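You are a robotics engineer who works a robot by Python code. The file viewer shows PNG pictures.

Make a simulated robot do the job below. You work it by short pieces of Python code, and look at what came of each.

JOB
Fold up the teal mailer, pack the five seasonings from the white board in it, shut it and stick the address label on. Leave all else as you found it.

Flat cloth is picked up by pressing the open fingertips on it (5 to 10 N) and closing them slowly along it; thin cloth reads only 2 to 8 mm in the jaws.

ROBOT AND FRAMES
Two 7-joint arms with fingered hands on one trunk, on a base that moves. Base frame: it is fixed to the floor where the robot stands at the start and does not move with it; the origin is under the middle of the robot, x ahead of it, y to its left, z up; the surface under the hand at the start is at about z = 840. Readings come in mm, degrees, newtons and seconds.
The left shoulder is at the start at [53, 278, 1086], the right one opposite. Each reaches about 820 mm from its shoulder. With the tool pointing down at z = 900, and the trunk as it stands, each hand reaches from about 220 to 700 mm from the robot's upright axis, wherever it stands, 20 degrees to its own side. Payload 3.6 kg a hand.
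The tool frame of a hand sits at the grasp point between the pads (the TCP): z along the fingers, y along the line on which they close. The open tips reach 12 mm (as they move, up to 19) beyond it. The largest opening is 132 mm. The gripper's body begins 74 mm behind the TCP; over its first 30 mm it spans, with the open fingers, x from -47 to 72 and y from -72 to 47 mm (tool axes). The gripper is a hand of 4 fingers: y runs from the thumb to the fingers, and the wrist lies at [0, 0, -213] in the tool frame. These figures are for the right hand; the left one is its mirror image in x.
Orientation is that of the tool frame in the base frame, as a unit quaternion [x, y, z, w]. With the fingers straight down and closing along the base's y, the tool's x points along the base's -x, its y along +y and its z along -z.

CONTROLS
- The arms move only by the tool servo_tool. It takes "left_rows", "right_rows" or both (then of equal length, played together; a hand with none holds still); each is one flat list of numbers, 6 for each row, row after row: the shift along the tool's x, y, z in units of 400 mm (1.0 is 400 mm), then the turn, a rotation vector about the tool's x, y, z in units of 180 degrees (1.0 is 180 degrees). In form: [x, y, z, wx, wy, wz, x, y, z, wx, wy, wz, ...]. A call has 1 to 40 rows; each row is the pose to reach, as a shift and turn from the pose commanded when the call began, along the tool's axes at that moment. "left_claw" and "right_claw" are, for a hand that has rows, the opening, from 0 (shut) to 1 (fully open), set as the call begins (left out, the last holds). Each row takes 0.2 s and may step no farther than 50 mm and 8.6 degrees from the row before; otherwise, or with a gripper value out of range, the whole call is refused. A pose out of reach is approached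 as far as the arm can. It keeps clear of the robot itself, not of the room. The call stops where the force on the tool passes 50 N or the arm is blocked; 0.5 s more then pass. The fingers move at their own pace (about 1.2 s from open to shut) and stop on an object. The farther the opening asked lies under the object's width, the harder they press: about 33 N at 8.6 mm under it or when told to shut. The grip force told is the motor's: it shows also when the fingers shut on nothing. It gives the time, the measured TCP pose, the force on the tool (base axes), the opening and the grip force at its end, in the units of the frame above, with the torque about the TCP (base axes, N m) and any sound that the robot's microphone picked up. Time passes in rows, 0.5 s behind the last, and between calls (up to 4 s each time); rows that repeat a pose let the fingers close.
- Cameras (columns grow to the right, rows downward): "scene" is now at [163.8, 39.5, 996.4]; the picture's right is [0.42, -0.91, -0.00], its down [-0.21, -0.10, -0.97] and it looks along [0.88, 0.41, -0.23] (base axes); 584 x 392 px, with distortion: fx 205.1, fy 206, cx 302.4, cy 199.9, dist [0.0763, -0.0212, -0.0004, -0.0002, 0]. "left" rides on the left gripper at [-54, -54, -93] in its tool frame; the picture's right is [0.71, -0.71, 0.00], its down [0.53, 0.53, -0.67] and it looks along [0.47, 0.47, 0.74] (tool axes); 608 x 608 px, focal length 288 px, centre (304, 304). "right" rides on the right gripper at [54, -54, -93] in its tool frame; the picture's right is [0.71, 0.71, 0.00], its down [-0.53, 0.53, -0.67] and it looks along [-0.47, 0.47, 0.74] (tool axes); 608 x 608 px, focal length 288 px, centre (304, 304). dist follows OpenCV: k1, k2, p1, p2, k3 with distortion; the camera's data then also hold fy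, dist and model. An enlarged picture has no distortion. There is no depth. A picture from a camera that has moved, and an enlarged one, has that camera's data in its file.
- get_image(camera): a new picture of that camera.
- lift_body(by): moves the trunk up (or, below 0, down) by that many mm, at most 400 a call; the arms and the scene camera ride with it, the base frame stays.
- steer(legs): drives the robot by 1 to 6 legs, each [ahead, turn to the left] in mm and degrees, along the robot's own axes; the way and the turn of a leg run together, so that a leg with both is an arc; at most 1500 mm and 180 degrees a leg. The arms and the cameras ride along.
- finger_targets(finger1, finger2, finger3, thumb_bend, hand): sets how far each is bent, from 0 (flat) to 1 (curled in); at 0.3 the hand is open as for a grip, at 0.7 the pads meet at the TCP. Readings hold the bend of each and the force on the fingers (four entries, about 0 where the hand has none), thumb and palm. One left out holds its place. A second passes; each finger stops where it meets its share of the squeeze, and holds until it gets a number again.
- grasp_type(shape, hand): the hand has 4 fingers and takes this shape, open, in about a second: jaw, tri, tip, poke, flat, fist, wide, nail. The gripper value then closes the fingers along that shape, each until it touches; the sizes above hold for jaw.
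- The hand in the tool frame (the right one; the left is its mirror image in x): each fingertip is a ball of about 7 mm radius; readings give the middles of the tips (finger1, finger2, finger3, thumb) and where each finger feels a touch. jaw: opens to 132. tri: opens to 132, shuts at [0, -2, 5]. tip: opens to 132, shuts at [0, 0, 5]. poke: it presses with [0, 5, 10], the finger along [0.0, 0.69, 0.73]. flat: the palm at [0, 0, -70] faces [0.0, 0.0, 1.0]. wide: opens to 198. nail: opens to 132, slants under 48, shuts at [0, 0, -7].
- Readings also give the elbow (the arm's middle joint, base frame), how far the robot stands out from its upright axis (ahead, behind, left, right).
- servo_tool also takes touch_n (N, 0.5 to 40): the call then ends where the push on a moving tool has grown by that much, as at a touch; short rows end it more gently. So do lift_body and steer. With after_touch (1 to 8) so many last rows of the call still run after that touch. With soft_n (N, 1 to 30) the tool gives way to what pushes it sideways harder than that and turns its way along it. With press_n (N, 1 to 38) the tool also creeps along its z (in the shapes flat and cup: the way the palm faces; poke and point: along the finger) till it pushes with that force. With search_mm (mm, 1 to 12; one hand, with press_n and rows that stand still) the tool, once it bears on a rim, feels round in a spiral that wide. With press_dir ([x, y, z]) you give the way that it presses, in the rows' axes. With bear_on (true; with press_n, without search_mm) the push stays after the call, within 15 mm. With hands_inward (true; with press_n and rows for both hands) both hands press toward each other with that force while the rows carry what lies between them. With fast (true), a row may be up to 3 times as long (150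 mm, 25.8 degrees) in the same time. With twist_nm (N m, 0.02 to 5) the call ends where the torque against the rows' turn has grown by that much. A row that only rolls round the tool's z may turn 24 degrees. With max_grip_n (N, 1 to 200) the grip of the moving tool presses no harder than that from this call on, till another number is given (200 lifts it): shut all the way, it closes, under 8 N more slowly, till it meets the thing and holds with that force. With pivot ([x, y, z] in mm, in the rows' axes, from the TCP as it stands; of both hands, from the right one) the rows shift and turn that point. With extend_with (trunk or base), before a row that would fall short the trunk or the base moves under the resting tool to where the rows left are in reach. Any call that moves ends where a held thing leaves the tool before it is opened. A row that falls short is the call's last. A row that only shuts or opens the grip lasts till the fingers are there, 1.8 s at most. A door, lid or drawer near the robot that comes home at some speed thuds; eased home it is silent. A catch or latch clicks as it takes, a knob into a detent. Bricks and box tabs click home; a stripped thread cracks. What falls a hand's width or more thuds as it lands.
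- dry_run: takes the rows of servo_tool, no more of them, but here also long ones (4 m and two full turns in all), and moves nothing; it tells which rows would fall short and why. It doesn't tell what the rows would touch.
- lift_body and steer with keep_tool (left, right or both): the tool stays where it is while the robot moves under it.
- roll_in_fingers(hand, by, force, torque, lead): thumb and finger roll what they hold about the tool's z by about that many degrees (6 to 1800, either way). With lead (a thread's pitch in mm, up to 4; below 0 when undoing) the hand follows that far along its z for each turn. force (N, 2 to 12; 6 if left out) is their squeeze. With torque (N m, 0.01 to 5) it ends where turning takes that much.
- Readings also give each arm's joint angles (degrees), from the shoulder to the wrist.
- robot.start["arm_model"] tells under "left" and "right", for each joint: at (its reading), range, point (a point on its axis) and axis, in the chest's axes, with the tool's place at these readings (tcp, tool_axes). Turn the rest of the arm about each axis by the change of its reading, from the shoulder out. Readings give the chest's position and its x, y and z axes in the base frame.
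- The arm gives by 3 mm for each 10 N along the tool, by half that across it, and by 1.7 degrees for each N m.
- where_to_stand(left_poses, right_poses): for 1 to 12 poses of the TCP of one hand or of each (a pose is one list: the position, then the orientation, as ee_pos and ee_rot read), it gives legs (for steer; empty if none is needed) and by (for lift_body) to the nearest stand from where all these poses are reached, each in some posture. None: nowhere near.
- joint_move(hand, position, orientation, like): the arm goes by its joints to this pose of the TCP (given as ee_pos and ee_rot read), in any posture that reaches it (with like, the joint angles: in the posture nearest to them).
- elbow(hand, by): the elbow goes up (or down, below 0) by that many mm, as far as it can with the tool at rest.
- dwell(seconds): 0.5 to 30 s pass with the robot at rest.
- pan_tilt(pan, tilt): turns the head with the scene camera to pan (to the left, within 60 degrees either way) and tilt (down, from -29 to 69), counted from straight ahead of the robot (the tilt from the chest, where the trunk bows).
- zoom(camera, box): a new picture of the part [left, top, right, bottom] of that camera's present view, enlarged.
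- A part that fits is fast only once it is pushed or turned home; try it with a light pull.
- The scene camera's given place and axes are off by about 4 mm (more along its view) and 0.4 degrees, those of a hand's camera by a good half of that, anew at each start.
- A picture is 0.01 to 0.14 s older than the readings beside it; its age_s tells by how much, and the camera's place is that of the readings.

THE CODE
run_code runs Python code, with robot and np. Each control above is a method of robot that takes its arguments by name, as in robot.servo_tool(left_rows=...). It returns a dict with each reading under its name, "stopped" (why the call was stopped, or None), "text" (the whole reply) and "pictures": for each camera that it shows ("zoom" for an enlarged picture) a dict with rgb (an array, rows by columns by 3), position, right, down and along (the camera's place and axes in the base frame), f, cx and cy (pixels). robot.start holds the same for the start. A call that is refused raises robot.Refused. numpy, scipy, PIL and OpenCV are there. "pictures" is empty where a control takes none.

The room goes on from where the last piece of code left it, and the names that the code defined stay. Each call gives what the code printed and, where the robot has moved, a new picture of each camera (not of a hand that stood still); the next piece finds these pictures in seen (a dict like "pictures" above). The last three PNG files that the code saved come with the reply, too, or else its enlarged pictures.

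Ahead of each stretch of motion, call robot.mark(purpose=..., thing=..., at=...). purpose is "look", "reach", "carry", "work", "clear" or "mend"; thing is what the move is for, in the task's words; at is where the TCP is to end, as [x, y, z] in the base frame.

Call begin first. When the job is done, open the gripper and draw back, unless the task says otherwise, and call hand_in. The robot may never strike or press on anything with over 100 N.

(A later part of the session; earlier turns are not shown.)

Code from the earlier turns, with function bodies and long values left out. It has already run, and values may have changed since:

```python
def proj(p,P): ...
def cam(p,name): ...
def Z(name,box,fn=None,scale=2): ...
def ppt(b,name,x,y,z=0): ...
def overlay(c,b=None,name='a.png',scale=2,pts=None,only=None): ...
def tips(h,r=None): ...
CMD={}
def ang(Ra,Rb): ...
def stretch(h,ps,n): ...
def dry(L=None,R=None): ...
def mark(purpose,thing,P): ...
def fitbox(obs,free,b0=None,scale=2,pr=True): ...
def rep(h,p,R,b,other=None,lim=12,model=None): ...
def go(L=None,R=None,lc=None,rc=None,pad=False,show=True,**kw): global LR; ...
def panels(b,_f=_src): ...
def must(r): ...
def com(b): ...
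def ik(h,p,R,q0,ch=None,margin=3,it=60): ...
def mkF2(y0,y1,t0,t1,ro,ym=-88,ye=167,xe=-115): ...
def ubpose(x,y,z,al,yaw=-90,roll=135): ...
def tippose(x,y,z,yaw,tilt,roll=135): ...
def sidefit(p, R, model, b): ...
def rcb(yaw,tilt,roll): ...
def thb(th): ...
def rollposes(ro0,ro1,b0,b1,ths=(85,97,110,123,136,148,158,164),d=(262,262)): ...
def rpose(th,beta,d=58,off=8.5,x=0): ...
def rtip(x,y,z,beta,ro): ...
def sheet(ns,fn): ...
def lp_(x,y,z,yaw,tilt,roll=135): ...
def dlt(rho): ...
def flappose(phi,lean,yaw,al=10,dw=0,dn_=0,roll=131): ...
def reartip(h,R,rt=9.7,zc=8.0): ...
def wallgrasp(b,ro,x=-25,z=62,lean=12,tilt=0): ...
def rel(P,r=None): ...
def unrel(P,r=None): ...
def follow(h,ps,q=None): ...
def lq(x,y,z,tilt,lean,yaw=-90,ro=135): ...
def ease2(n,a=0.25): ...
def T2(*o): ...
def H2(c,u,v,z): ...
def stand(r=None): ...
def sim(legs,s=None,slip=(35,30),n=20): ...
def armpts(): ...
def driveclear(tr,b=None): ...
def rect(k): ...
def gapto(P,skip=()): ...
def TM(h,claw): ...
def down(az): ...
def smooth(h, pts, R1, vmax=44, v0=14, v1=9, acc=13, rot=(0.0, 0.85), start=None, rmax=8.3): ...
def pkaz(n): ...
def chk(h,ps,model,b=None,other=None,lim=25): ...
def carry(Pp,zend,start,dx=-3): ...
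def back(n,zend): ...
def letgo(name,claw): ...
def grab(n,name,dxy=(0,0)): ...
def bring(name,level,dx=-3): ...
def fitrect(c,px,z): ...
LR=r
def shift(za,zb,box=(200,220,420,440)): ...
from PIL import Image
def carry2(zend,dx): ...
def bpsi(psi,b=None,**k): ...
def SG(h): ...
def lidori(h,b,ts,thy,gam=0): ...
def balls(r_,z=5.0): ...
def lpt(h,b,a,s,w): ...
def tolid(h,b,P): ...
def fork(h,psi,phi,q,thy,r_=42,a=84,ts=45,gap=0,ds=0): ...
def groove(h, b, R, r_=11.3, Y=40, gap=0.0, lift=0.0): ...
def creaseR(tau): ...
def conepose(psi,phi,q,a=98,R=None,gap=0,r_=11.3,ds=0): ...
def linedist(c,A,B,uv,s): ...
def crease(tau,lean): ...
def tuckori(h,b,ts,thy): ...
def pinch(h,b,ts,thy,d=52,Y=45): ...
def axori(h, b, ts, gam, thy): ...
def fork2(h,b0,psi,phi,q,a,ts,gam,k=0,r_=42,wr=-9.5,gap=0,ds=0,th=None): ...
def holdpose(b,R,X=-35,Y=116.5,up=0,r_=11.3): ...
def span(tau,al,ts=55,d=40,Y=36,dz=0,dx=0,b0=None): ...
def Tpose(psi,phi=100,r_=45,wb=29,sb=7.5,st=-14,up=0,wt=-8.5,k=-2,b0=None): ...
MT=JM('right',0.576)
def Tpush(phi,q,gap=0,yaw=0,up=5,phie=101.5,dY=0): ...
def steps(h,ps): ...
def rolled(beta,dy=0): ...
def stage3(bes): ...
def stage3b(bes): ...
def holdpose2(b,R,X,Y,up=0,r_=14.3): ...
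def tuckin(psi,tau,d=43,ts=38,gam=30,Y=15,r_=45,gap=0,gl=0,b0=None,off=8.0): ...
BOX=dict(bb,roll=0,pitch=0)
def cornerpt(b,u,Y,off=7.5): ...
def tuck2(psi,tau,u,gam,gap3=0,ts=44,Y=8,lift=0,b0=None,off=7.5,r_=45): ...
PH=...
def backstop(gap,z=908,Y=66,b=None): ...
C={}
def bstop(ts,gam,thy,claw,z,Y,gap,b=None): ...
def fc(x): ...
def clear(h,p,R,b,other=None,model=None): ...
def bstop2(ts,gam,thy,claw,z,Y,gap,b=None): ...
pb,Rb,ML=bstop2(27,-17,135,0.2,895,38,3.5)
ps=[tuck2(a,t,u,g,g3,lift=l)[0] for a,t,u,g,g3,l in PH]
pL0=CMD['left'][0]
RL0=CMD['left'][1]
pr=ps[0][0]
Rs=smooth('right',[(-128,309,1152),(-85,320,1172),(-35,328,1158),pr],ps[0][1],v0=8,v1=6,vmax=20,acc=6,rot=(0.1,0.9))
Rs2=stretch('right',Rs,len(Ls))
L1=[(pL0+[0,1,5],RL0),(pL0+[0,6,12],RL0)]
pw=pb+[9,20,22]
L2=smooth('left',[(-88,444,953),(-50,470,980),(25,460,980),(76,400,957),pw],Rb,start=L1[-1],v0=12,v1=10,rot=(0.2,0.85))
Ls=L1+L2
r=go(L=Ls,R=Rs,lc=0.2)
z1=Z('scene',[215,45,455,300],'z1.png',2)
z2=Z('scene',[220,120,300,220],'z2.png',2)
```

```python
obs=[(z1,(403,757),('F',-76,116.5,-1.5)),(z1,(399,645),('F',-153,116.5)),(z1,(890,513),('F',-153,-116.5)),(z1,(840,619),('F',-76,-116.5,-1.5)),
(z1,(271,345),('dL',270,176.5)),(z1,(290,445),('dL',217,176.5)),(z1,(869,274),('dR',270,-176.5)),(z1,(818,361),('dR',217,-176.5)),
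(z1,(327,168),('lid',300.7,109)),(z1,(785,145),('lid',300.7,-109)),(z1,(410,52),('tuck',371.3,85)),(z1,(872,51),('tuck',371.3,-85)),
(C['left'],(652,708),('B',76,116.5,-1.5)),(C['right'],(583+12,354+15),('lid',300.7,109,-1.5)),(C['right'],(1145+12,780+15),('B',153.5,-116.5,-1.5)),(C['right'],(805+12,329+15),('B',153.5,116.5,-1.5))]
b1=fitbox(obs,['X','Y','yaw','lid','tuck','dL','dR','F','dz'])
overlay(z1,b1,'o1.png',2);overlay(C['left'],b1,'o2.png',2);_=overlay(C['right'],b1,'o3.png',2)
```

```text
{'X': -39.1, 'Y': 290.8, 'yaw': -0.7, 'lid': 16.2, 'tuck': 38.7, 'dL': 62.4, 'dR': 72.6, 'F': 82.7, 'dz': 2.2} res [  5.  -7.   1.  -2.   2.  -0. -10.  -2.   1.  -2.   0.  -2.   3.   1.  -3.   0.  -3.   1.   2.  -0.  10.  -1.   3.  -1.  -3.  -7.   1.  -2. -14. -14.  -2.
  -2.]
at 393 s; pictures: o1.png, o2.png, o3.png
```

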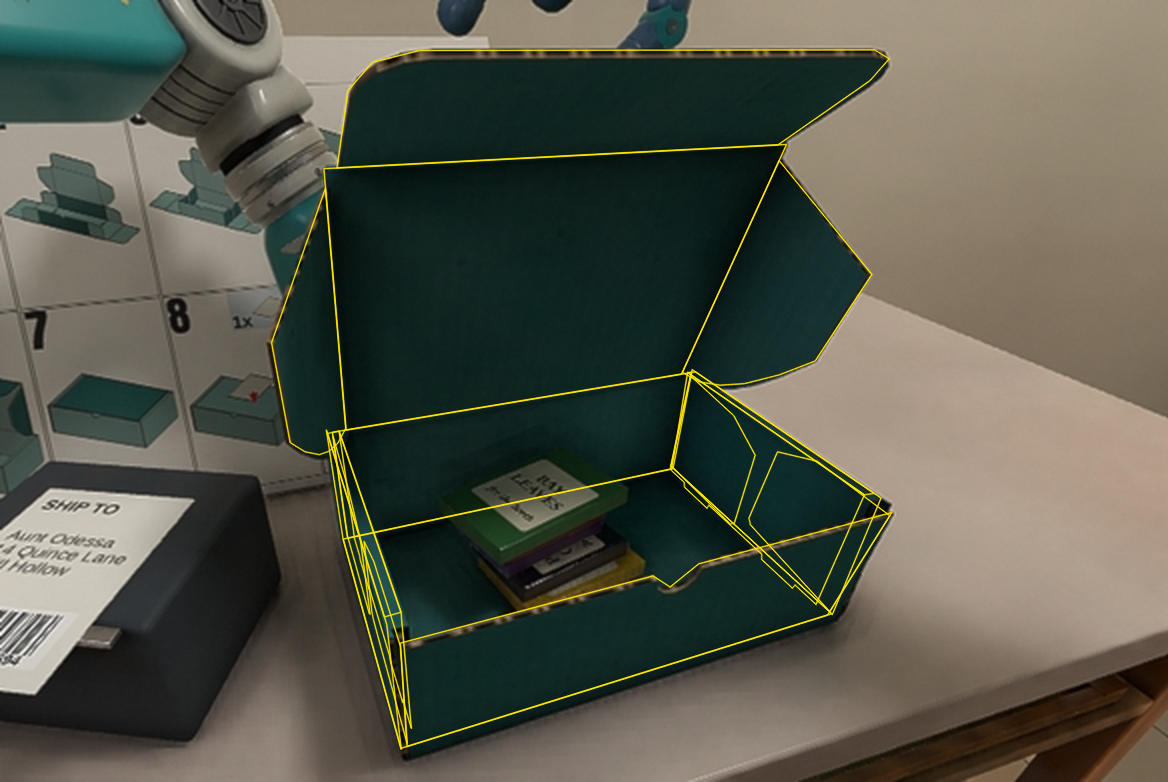

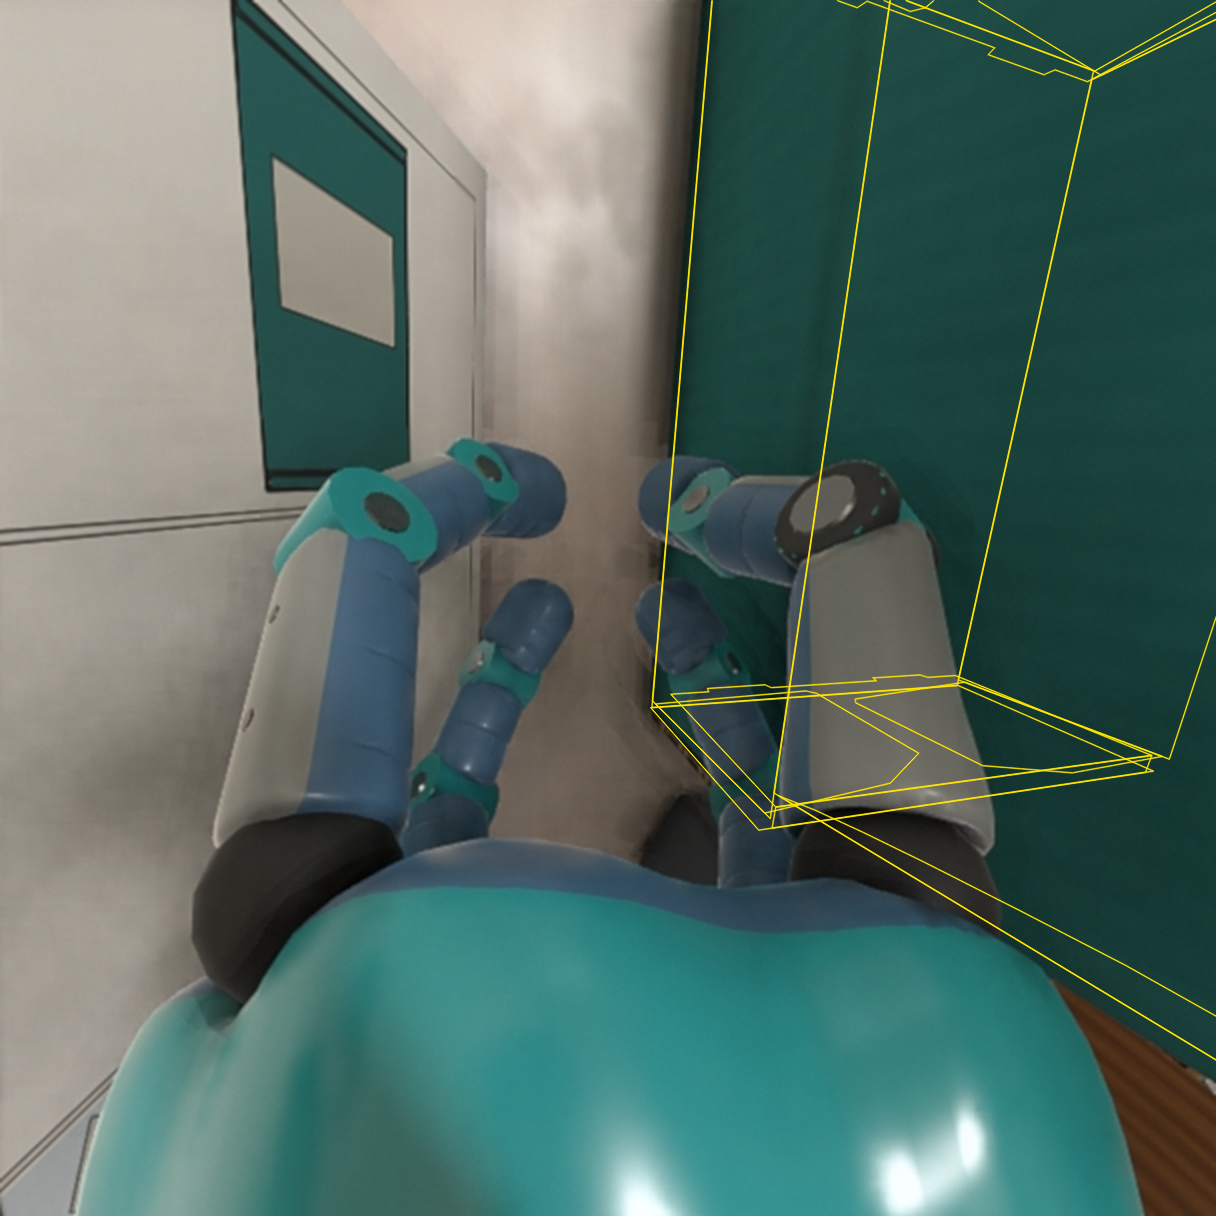

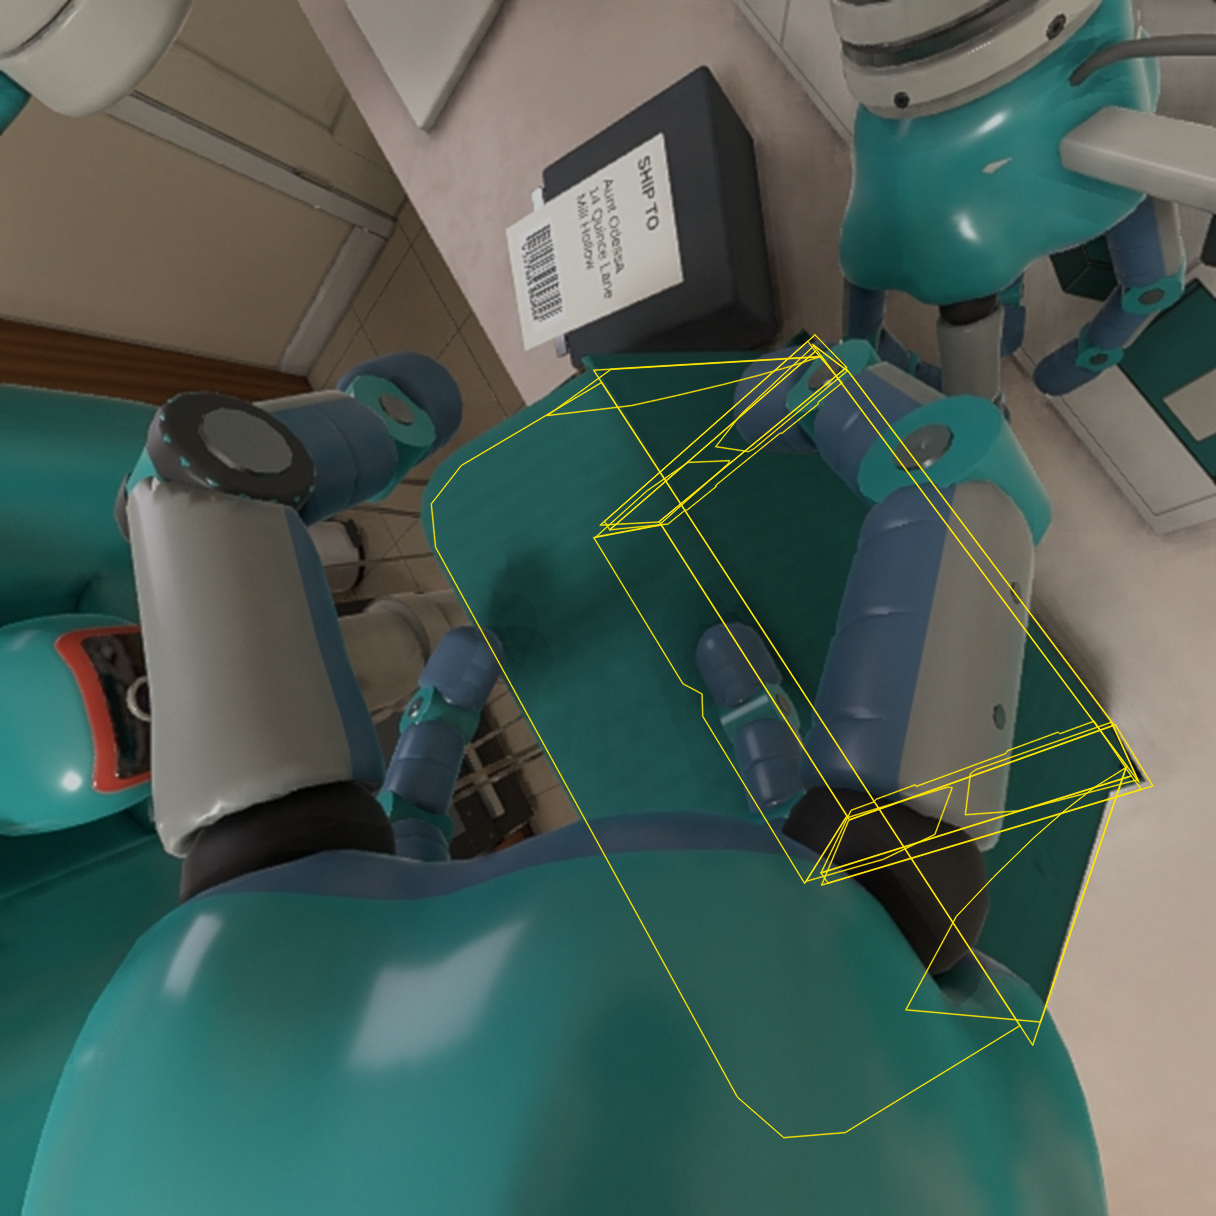

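```python
BOX=b1
def zz(name,P,w,fn,gain=2.2,b=None,only=None):
    u,v=proj(C[name],P);H_,W_=C[name]['rgb'].shape[:2];hh=w*H_/W_
    box=[int(max(0,u-w/2)),int(max(0,v-hh/2)),int(min(W_,u+w/2)),int(min(H_,v+hh/2))]
    c=Z(name,box,fn,2);im=np.clip(255*(np.array(Image.open(fn)).astype(float)/255)**(1/gain*1.3),0,255).astype(np.uint8);Image.fromarray(im).save(fn);return c
za=zz('scene',ppt(BOX,'dR',165,-125),50,'z1.png')
zb=zz('scene',ppt(BOX,'dL',165,125),50,'z2.png')
zc=zz('right',ppt(BOX,'dR',165,-125),90,'z3.png')
```

```text
at 393 s; pictures: z1.png, z2.png, z3.png
```

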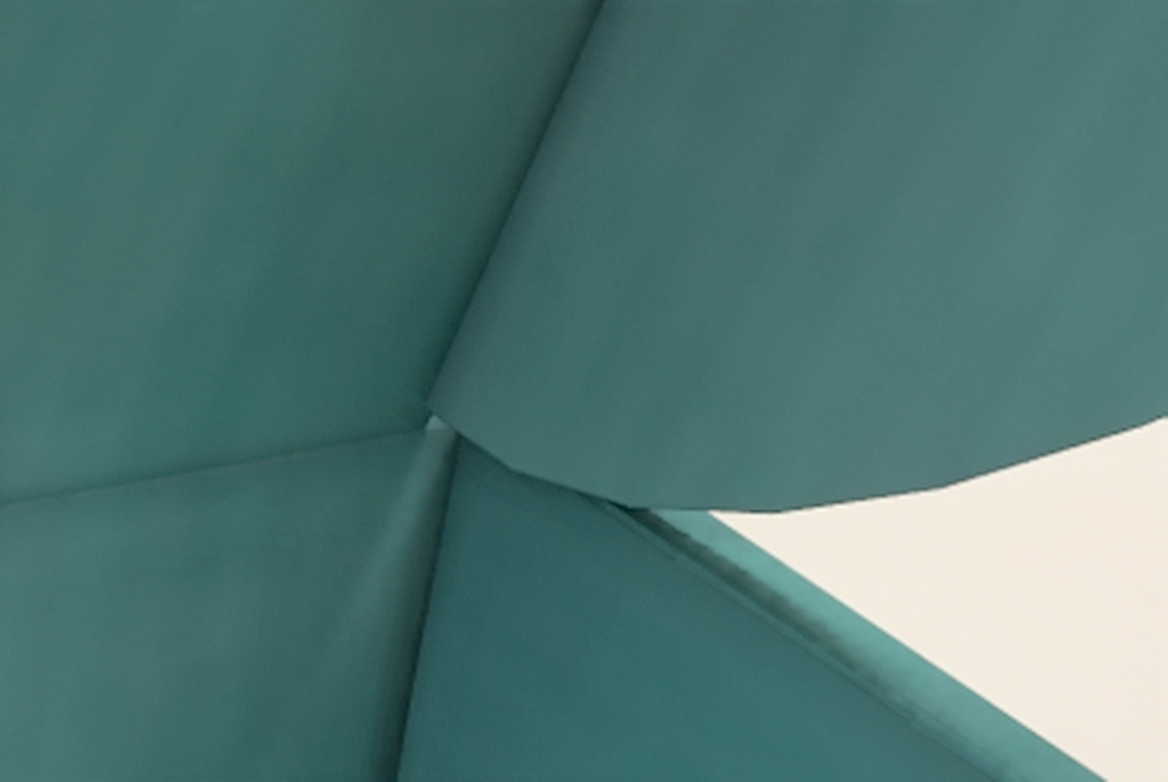

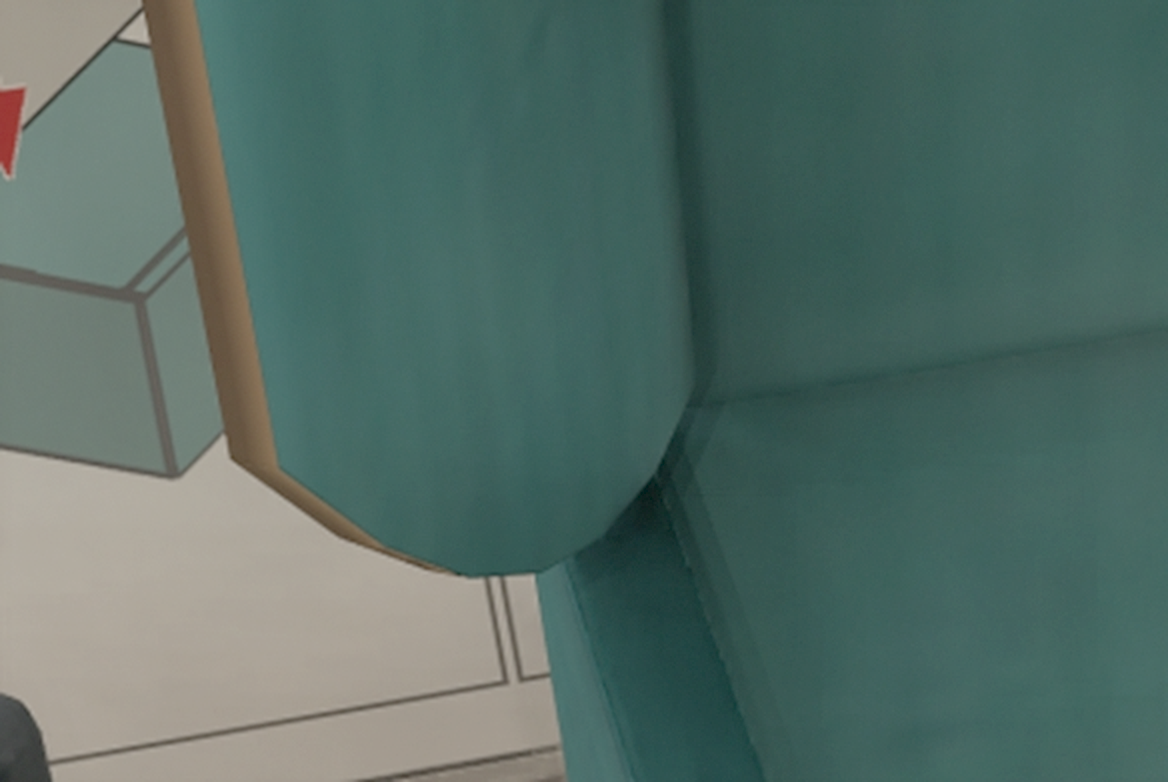

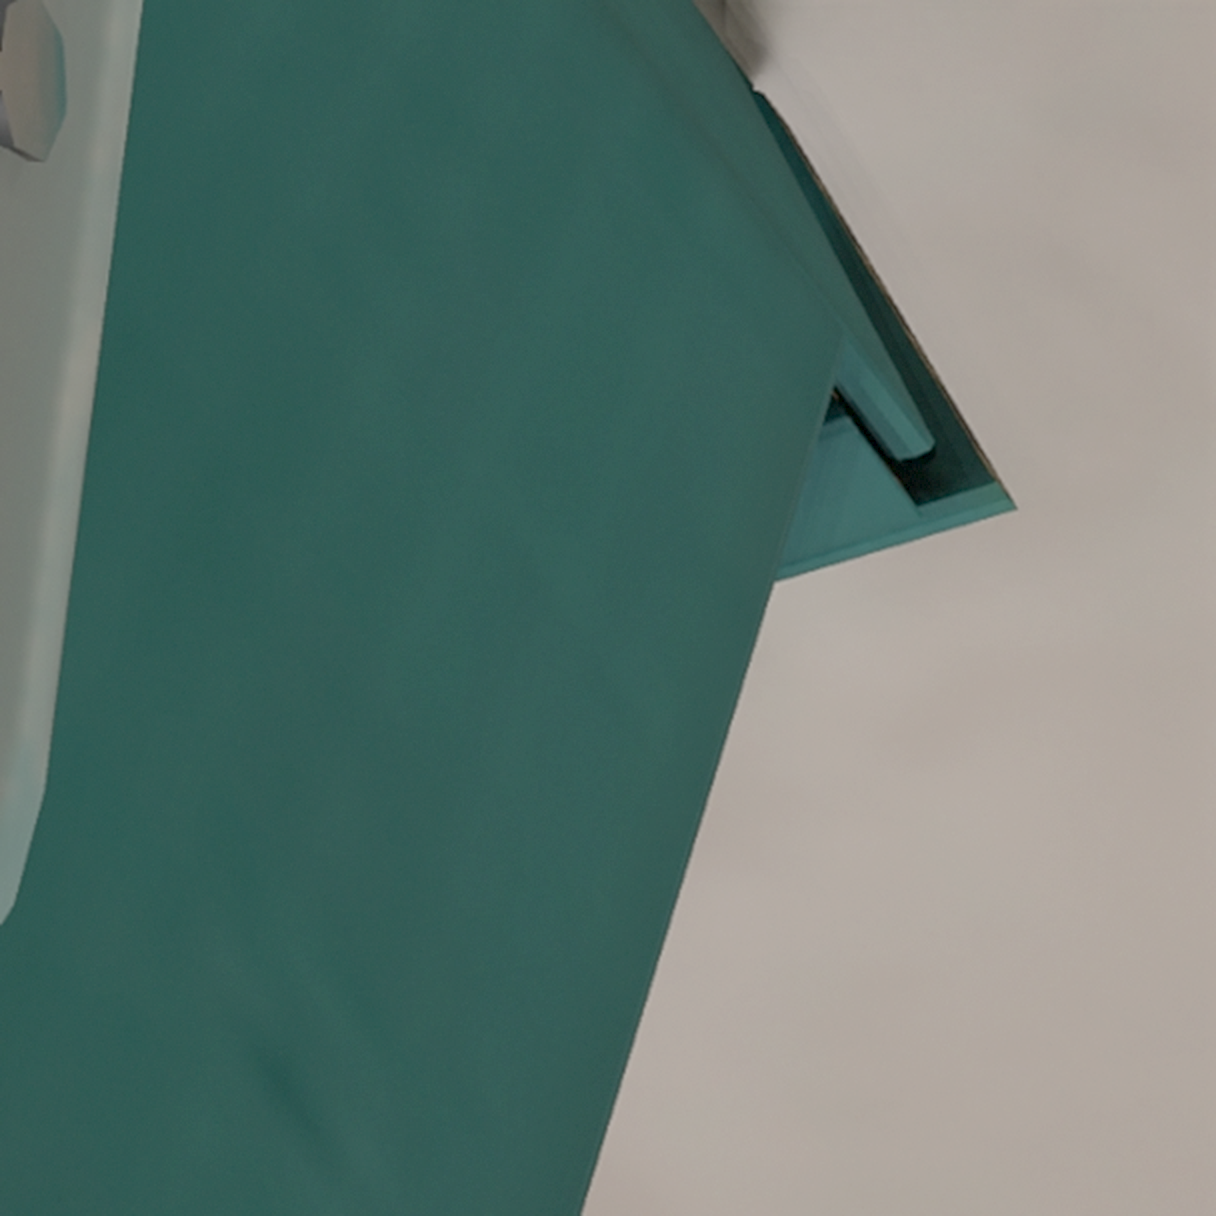

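```python
Rf=axori('left',BOX,48,-12,135)
def flapL(psi,d,gap=0,a=88,s=54):
    b=bpsi(psi,BOX,dL=d);P=ppt(b,'dL',153.5+a,109+s,-7.5-gap);return (P-Rf@balls(20.2)[3],Rf),b
for psi,d,g in((71.8,62.4,12),(71.8,62.4,0),(70,74,0),(67,80,0),(63,84,0)):
    P,b=flapL(psi,d,g);q,e_=ik('left',*P,LR['left_joint angles']);print(psi,d,g,P[0].round(0),rep('left',*P,b,model=ML,lim=20),q.round(0))
Pp=flapL(71.8,62.4,12)[0]
Ls=smooth('left',[(78,395,950),(45,452,982),(5,468,990),Pp[0]],Rf,v0=14,v1=10,rot=(0.1,0.8))
chk('left',Ls,ML);print(steps('left',Ls))
PH1=[(71.8,38.7,14,0,5,5),(71.8,38.7,14,0,5,0.5),(70,40,13.5,0.5,6,0),(67,43,12.5,1.5,9,0),(63,45,11,3,11,0)]
ps1=[tuck2(a,t,u,g,g3,lift=l)[0] for a,t,u,g,g3,l in PH1]
print(steps('right',ps1),[P[0].round(0) for P in ps1])
for P,(a,t,*_) in zip(ps1,PH1): print(rep('right',*P,bpsi(a,BOX,tuck=38.7),model=MT,lim=20))
print(clear('right',*ps1[-1],None,flapL(63,84)[0],MT)[0]['hand'].min(),min(clear('right',*CMD['right'],None,P,MT)[0]['hand'].min() for P in Ls))
```

```text
71.8 62.4 12 [-16. 455. 983.] dL/thd:10.7 [ 49.  47. -50. 107. -87.  56. -64.]
71.8 62.4 0 [-21. 445. 981.] dL/thd:-1.3 dL/f1d:10.1 dL/f3d:11.3 dL/thm:12.4 dL/thp:14.9 [ 50.  46. -51. 107. -88.  55. -62.]
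70 74 0 [-29. 435. 977.] dL/thd:-1.3 dL/f1d:5.4 dL/thm:12.3 dL/f3d:14.1 dL/thp:15.2 dL/f1m:19.0 [ 50.  45. -52. 108. -90.  54. -60.]
67 80 0 [-34. 430. 972.] dL/thd:-1.3 dL/f1d:2.8 dL/thm:12.1 dL/thp:15.0 dL/f3d:15.5 dL/f1m:16.1 dL/f2d:19.5 [ 50.  44. -53. 108. -92.  53. -59.]
63 84 0 [-39. 426. 965.] dL/thd:-1.3 dL/f1d:1.0 dL/thm:11.8 dL/f1m:14.1 dL/thp:14.7 dL/f3d:16.4 dL/f2d:18.6 [ 49.  43. -54. 108. -93.  53. -58.]
8 rows [('dL', (10.7, 'thd', 7)), ('lid', (18.7, 'f3p', 0)), ('B', (21.4, 'f3d', 0))]
[(12, 0.0), (23, 2.2), (34, 5.1), (38, 5.6), (38, 5.6), (31, 2.7), (19, 0.0), (9, 0.0)]
[(7, 3.1), (5, 0.0), (7, 2.0), (11, 2.8), (14, 4.0)] [array([ -13.,  327., 1114.]), array([ -16.,  327., 1110.]), array([ -22.,  327., 1108.]), array([ -32.,  328., 1103.]), array([ -44.,  328., 1098.])]
tuck/f2d:3.7 tuck/f3d:8.7 lid/f2d:11.4 tuck/f2m:13.5 tuck/f2p:18.0 tuck/f3m:18.8
tuck/f2d:-0.8 tuck/f3d:4.2 lid/f2d:8.7 tuck/f2m:9.0 tuck/f2p:13.5 tuck/f3m:14.4 lid/f2m:19.9
tuck/f2d:-1.6 tuck/f3d:3.2 lid/f2d:7.9 tuck/f2m:8.4 tuck/f2p:13.2 tuck/f3m:13.5 lid/f2m:19.1
tuck/f2d:-2.3 tuck/f3d:2.7 lid/f2d:7.0 tuck/f2m:8.0 tuck/f2p:13.1 tuck/f3m:13.2 lid/f2m:18.0
tuck/f2d:-2.6 tuck/f3d:2.4 lid/f2d:5.8 tuck/f2m:7.9 tuck/f3m:13.0 tuck/f2p:13.6 lid/f2m:16.6
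67.8640023185861 74.85910420601385
at 393 s; pictures: none, as the robot has not moved
```

```python
mark('reach','left dust flap of the mailer',Pp[0])
must(go(L=Ls,R=[ps1[0]],show=False))
Lp=[flapL(71.8,62.4,4)[0],flapL(71.5,67)[0],flapL(70,75)[0],flapL(67,80)[0],flapL(63,83)[0]]
Rp=[tuck2(71.8,38.7,14,0,5,lift=2)[0],tuck2(71.5,38.7,14,0,5)[0]]+ps1[2:]
mark('work','lid of the mailer',Rp[-1][0])
r=go(L=Lp,R=Rp,touch_n=7)
def look(b=None,names=('scene','left','right'),pts=True):
    for n in names:
        C[n]=cam(robot.get_image(camera=n)['pictures'][n],n)
        overlay(C[n],b,f'o_{n}.png',2,(list(tips('right'))+list(tips('left'))) if pts else None)
bx=bpsi(63,BOX,dL=83,dR=82,tuck=42);look(bx)
```

```text
t=397.7 stopped=None chestz=1210.2
 l: p[-39.5 426.7 965.4] z[-0.14 -0.74 -0.65] y[ 0.59  0.47 -0.66] F[0.7 0.5 1.1] w26.7 ff[0.0, 0.1, 0.0, 0.0, 0.7, 0.0] q[ 48  42 -52 108 -94  54 -58]
 r: p[ -42.8  328.2 1099.4] z[ 0.05  0.69 -0.72] y[ 0.07 -0.72 -0.69] F[ 1.9 -0.3  4. ] w75.3 ff[0.1, 4.4, 0.1, 0.0, 0.1, 0.0] q[ 55  32 -25 102 -88  92 -39]
 >> left_touch: [-, -, -, [-3.5, -22.3, 13.0]]
 >> right_touch: [-, [-3.0, 46.8, 10.4], -, -]
 >> left joints allow a turn about the tool's z of: [110.0, -230.0]
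 >> right joints allow a turn about the tool's z of: [210.0, -130.0]
at 398 s; pictures: scene, right, left, o_scene.png, o_left.png, o_right.png
```

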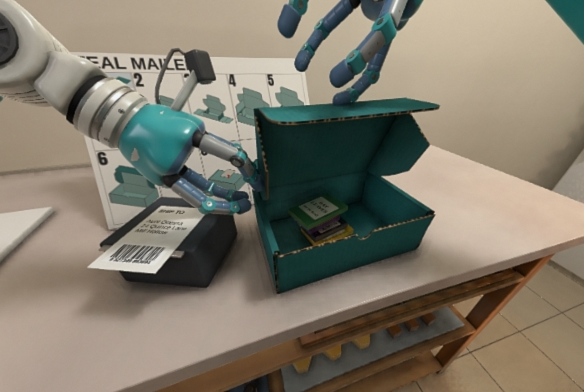

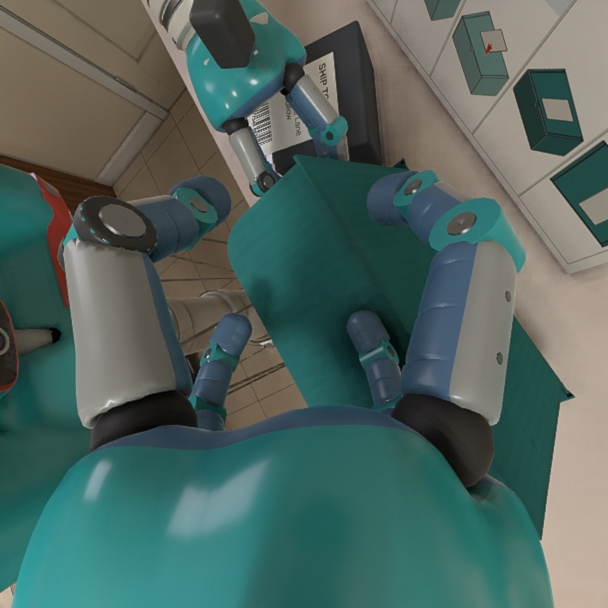

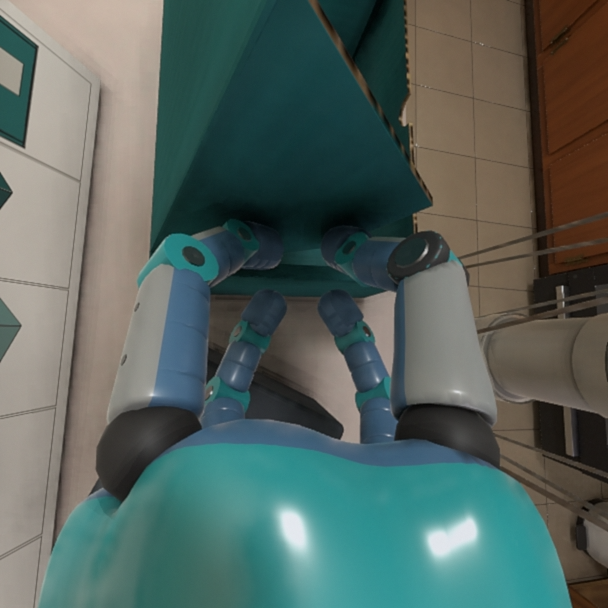

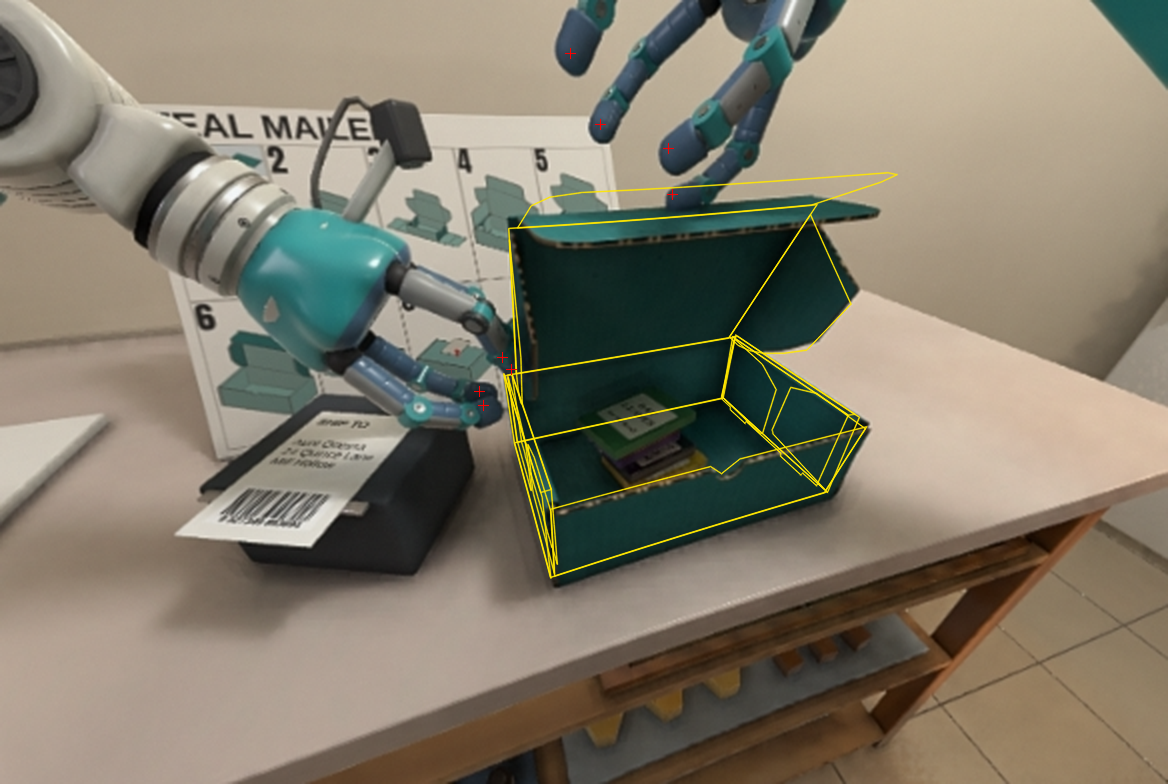

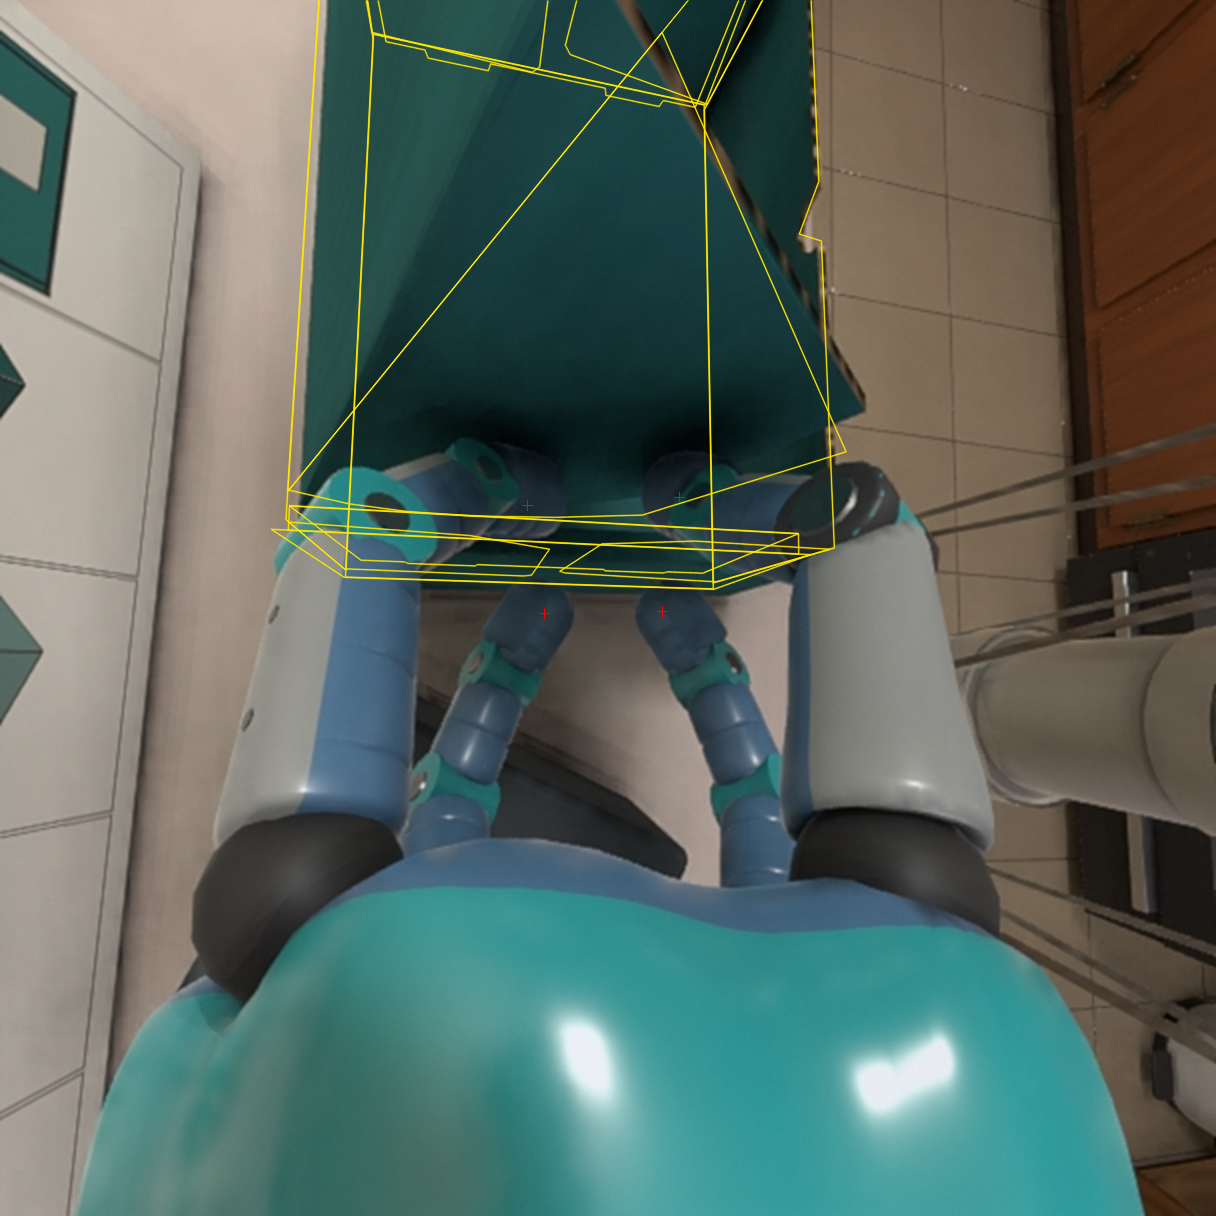

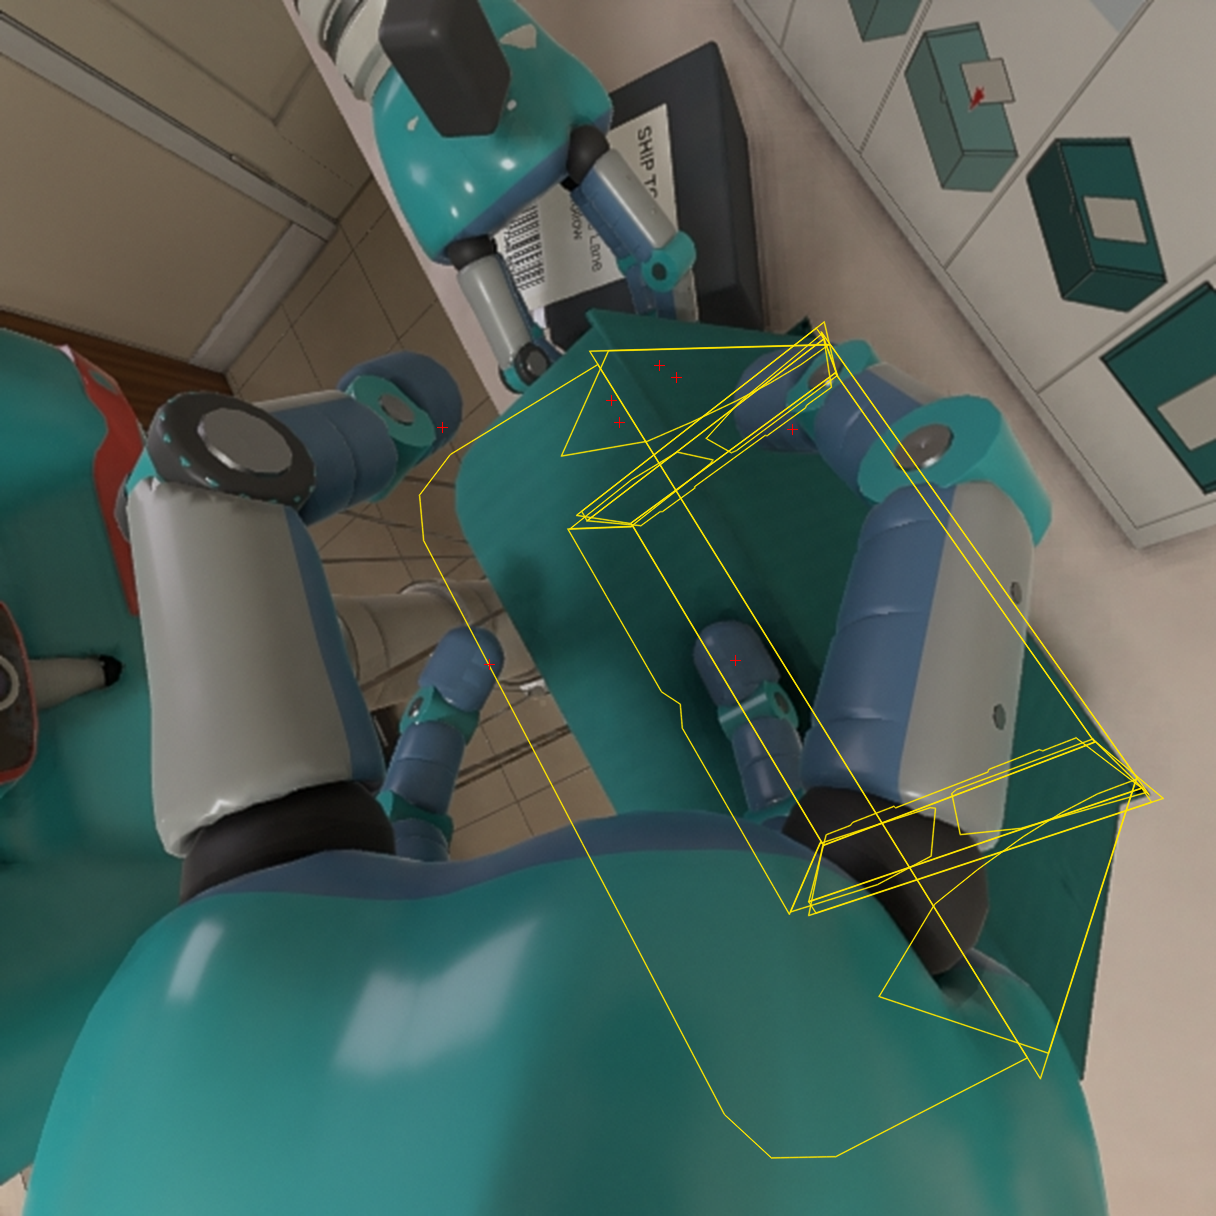

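```python
z1=Z('scene',[235,80,455,300],'z1.png',2)
za=zz('scene',ppt(BOX,'dR',165,-125),50,'z2.png')
zc=zz('right',ppt(BOX,'dR',165,-125),120,'z3.png')
```

```text
at 398 s; pictures: z1.png, z2.png, z3.png
```

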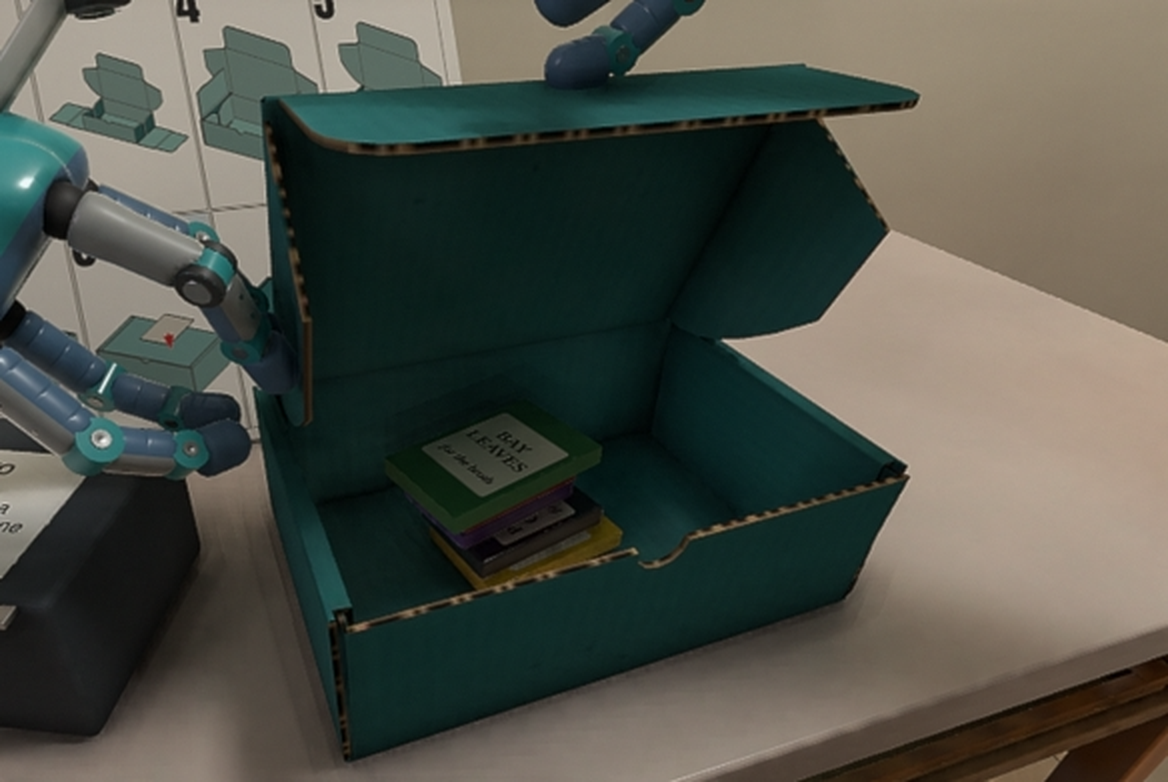

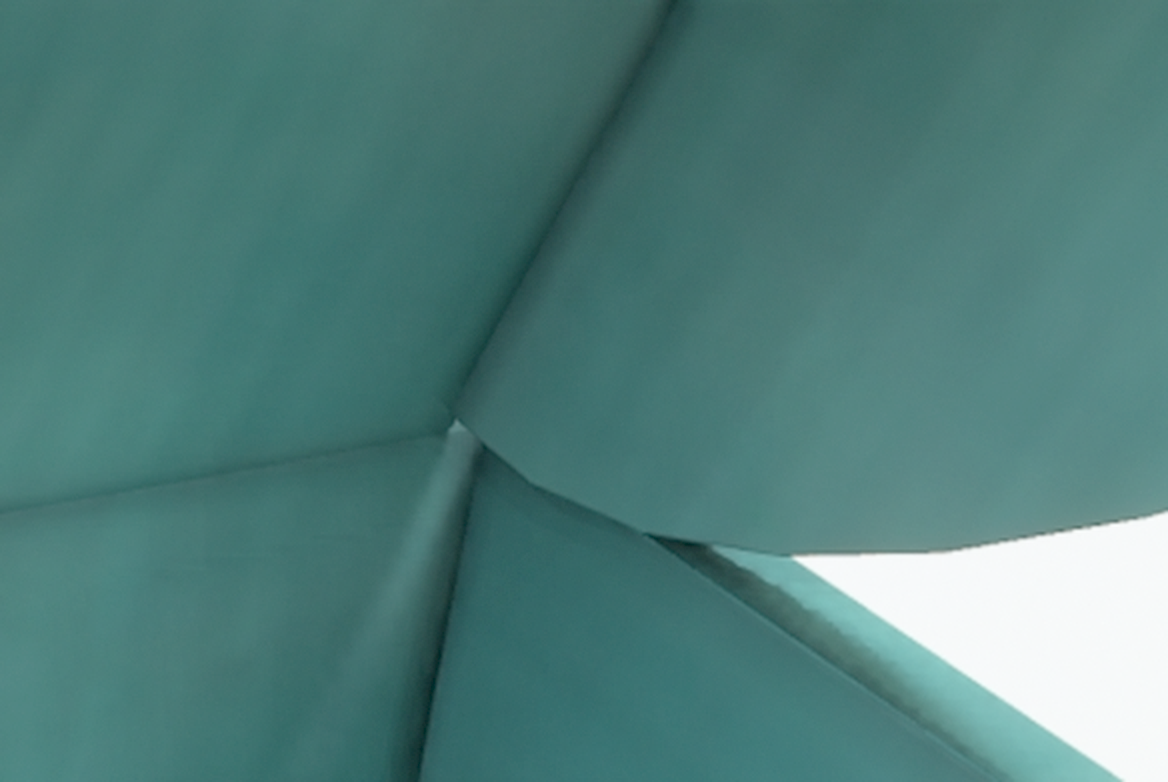

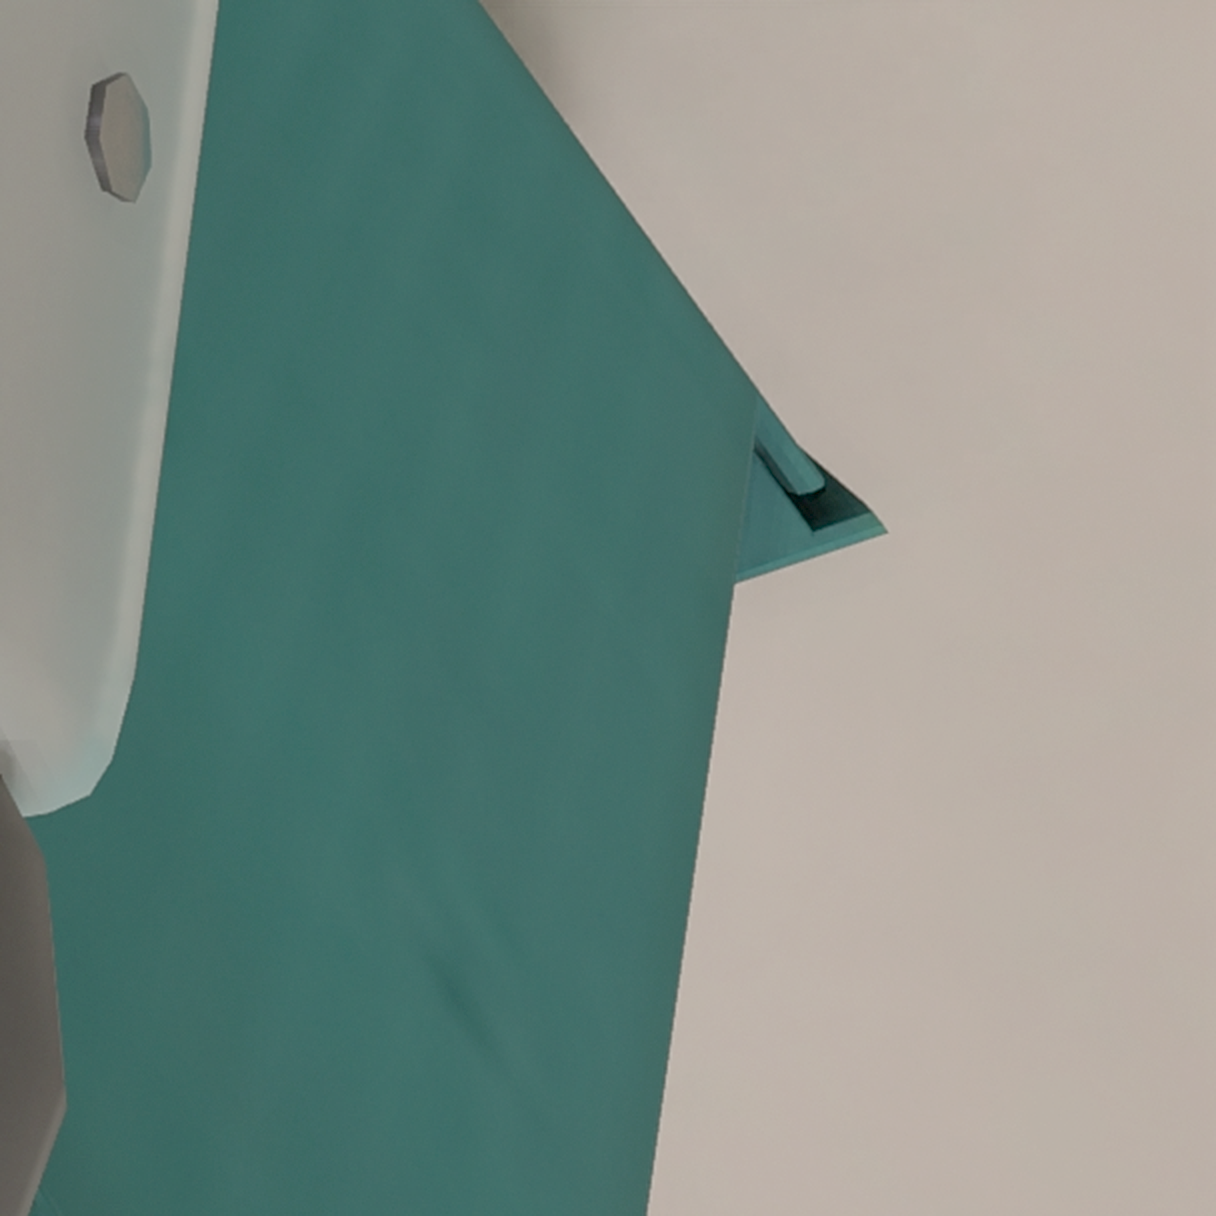

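```python
obs=[(z1,(345,760),('F',-76,116.5,-1.5)),(z1,(342,629),('F',-153,116.5)),(z1,(908,478),('F',-153,-116.5)),(z1,(848,596),('F',-76,-116.5,-1.5)),
(z1,(307,319),('dL',270,176.5)),(z1,(309,419),('dL',217,176.5)),(z1,(889,231),('dR',270,-176.5)),(z1,(819,320),('dR',217,-176.5)),
(z1,(263,99),('lid',300.7,109,-1.5)),(z1,(806,65),('lid',300.7,-109,-1.5)),(z1,(380,150),('tuck',371.3,85)),(z1,(905,105),('tuck',371.3,-85)),
(C['left'],(865,407),('dL',270,176.5,-1.5)),(C['right'],(588+12,309+15),('lid',300.7,109,-1.5)),(C['right'],(808+12,318+15),('B',153.5,116.5,-1.5)),(za,(455,420),('B',153.5,-109,1.5))]
b1=fitbox(obs,['X','Y','yaw','lid','tuck','dL','dR','F','dz','B','roll'])
overlay(z1,b1,'o1.png',2,tips('right'));overlay(za,b1,'o2.png',2)
T=panels(b1)['tuck'][0];print('psi',180-b1['lid']-b1['B'],'f2 in tuck',(tips('right')[1]-T[:3,3])@T[:3,:3]-[300.7,0,0])
```

```text
{'X': -45.2, 'Y': 291.2, 'yaw': -1.1, 'lid': 22.1, 'tuck': 67.5, 'dL': 90.1, 'dR': 75.2, 'F': 84.9, 'dz': 2.0, 'B': 90.8, 'roll': -0.3} res [ 3. -1. -6.  1.  0. -0. -7.  7. -4.  3. -4.  1.  2. -0. -1.  1. -9.  1. -3. -1. 10. -1. -2. -0. -2. -4. -0.  1. -3.  2.  2. -2.]
psi 67.10000000000001 f2 in tuck [12.02182753  8.54205773 -9.73839472]
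at 398 s; pictures: o1.png, o2.png
```

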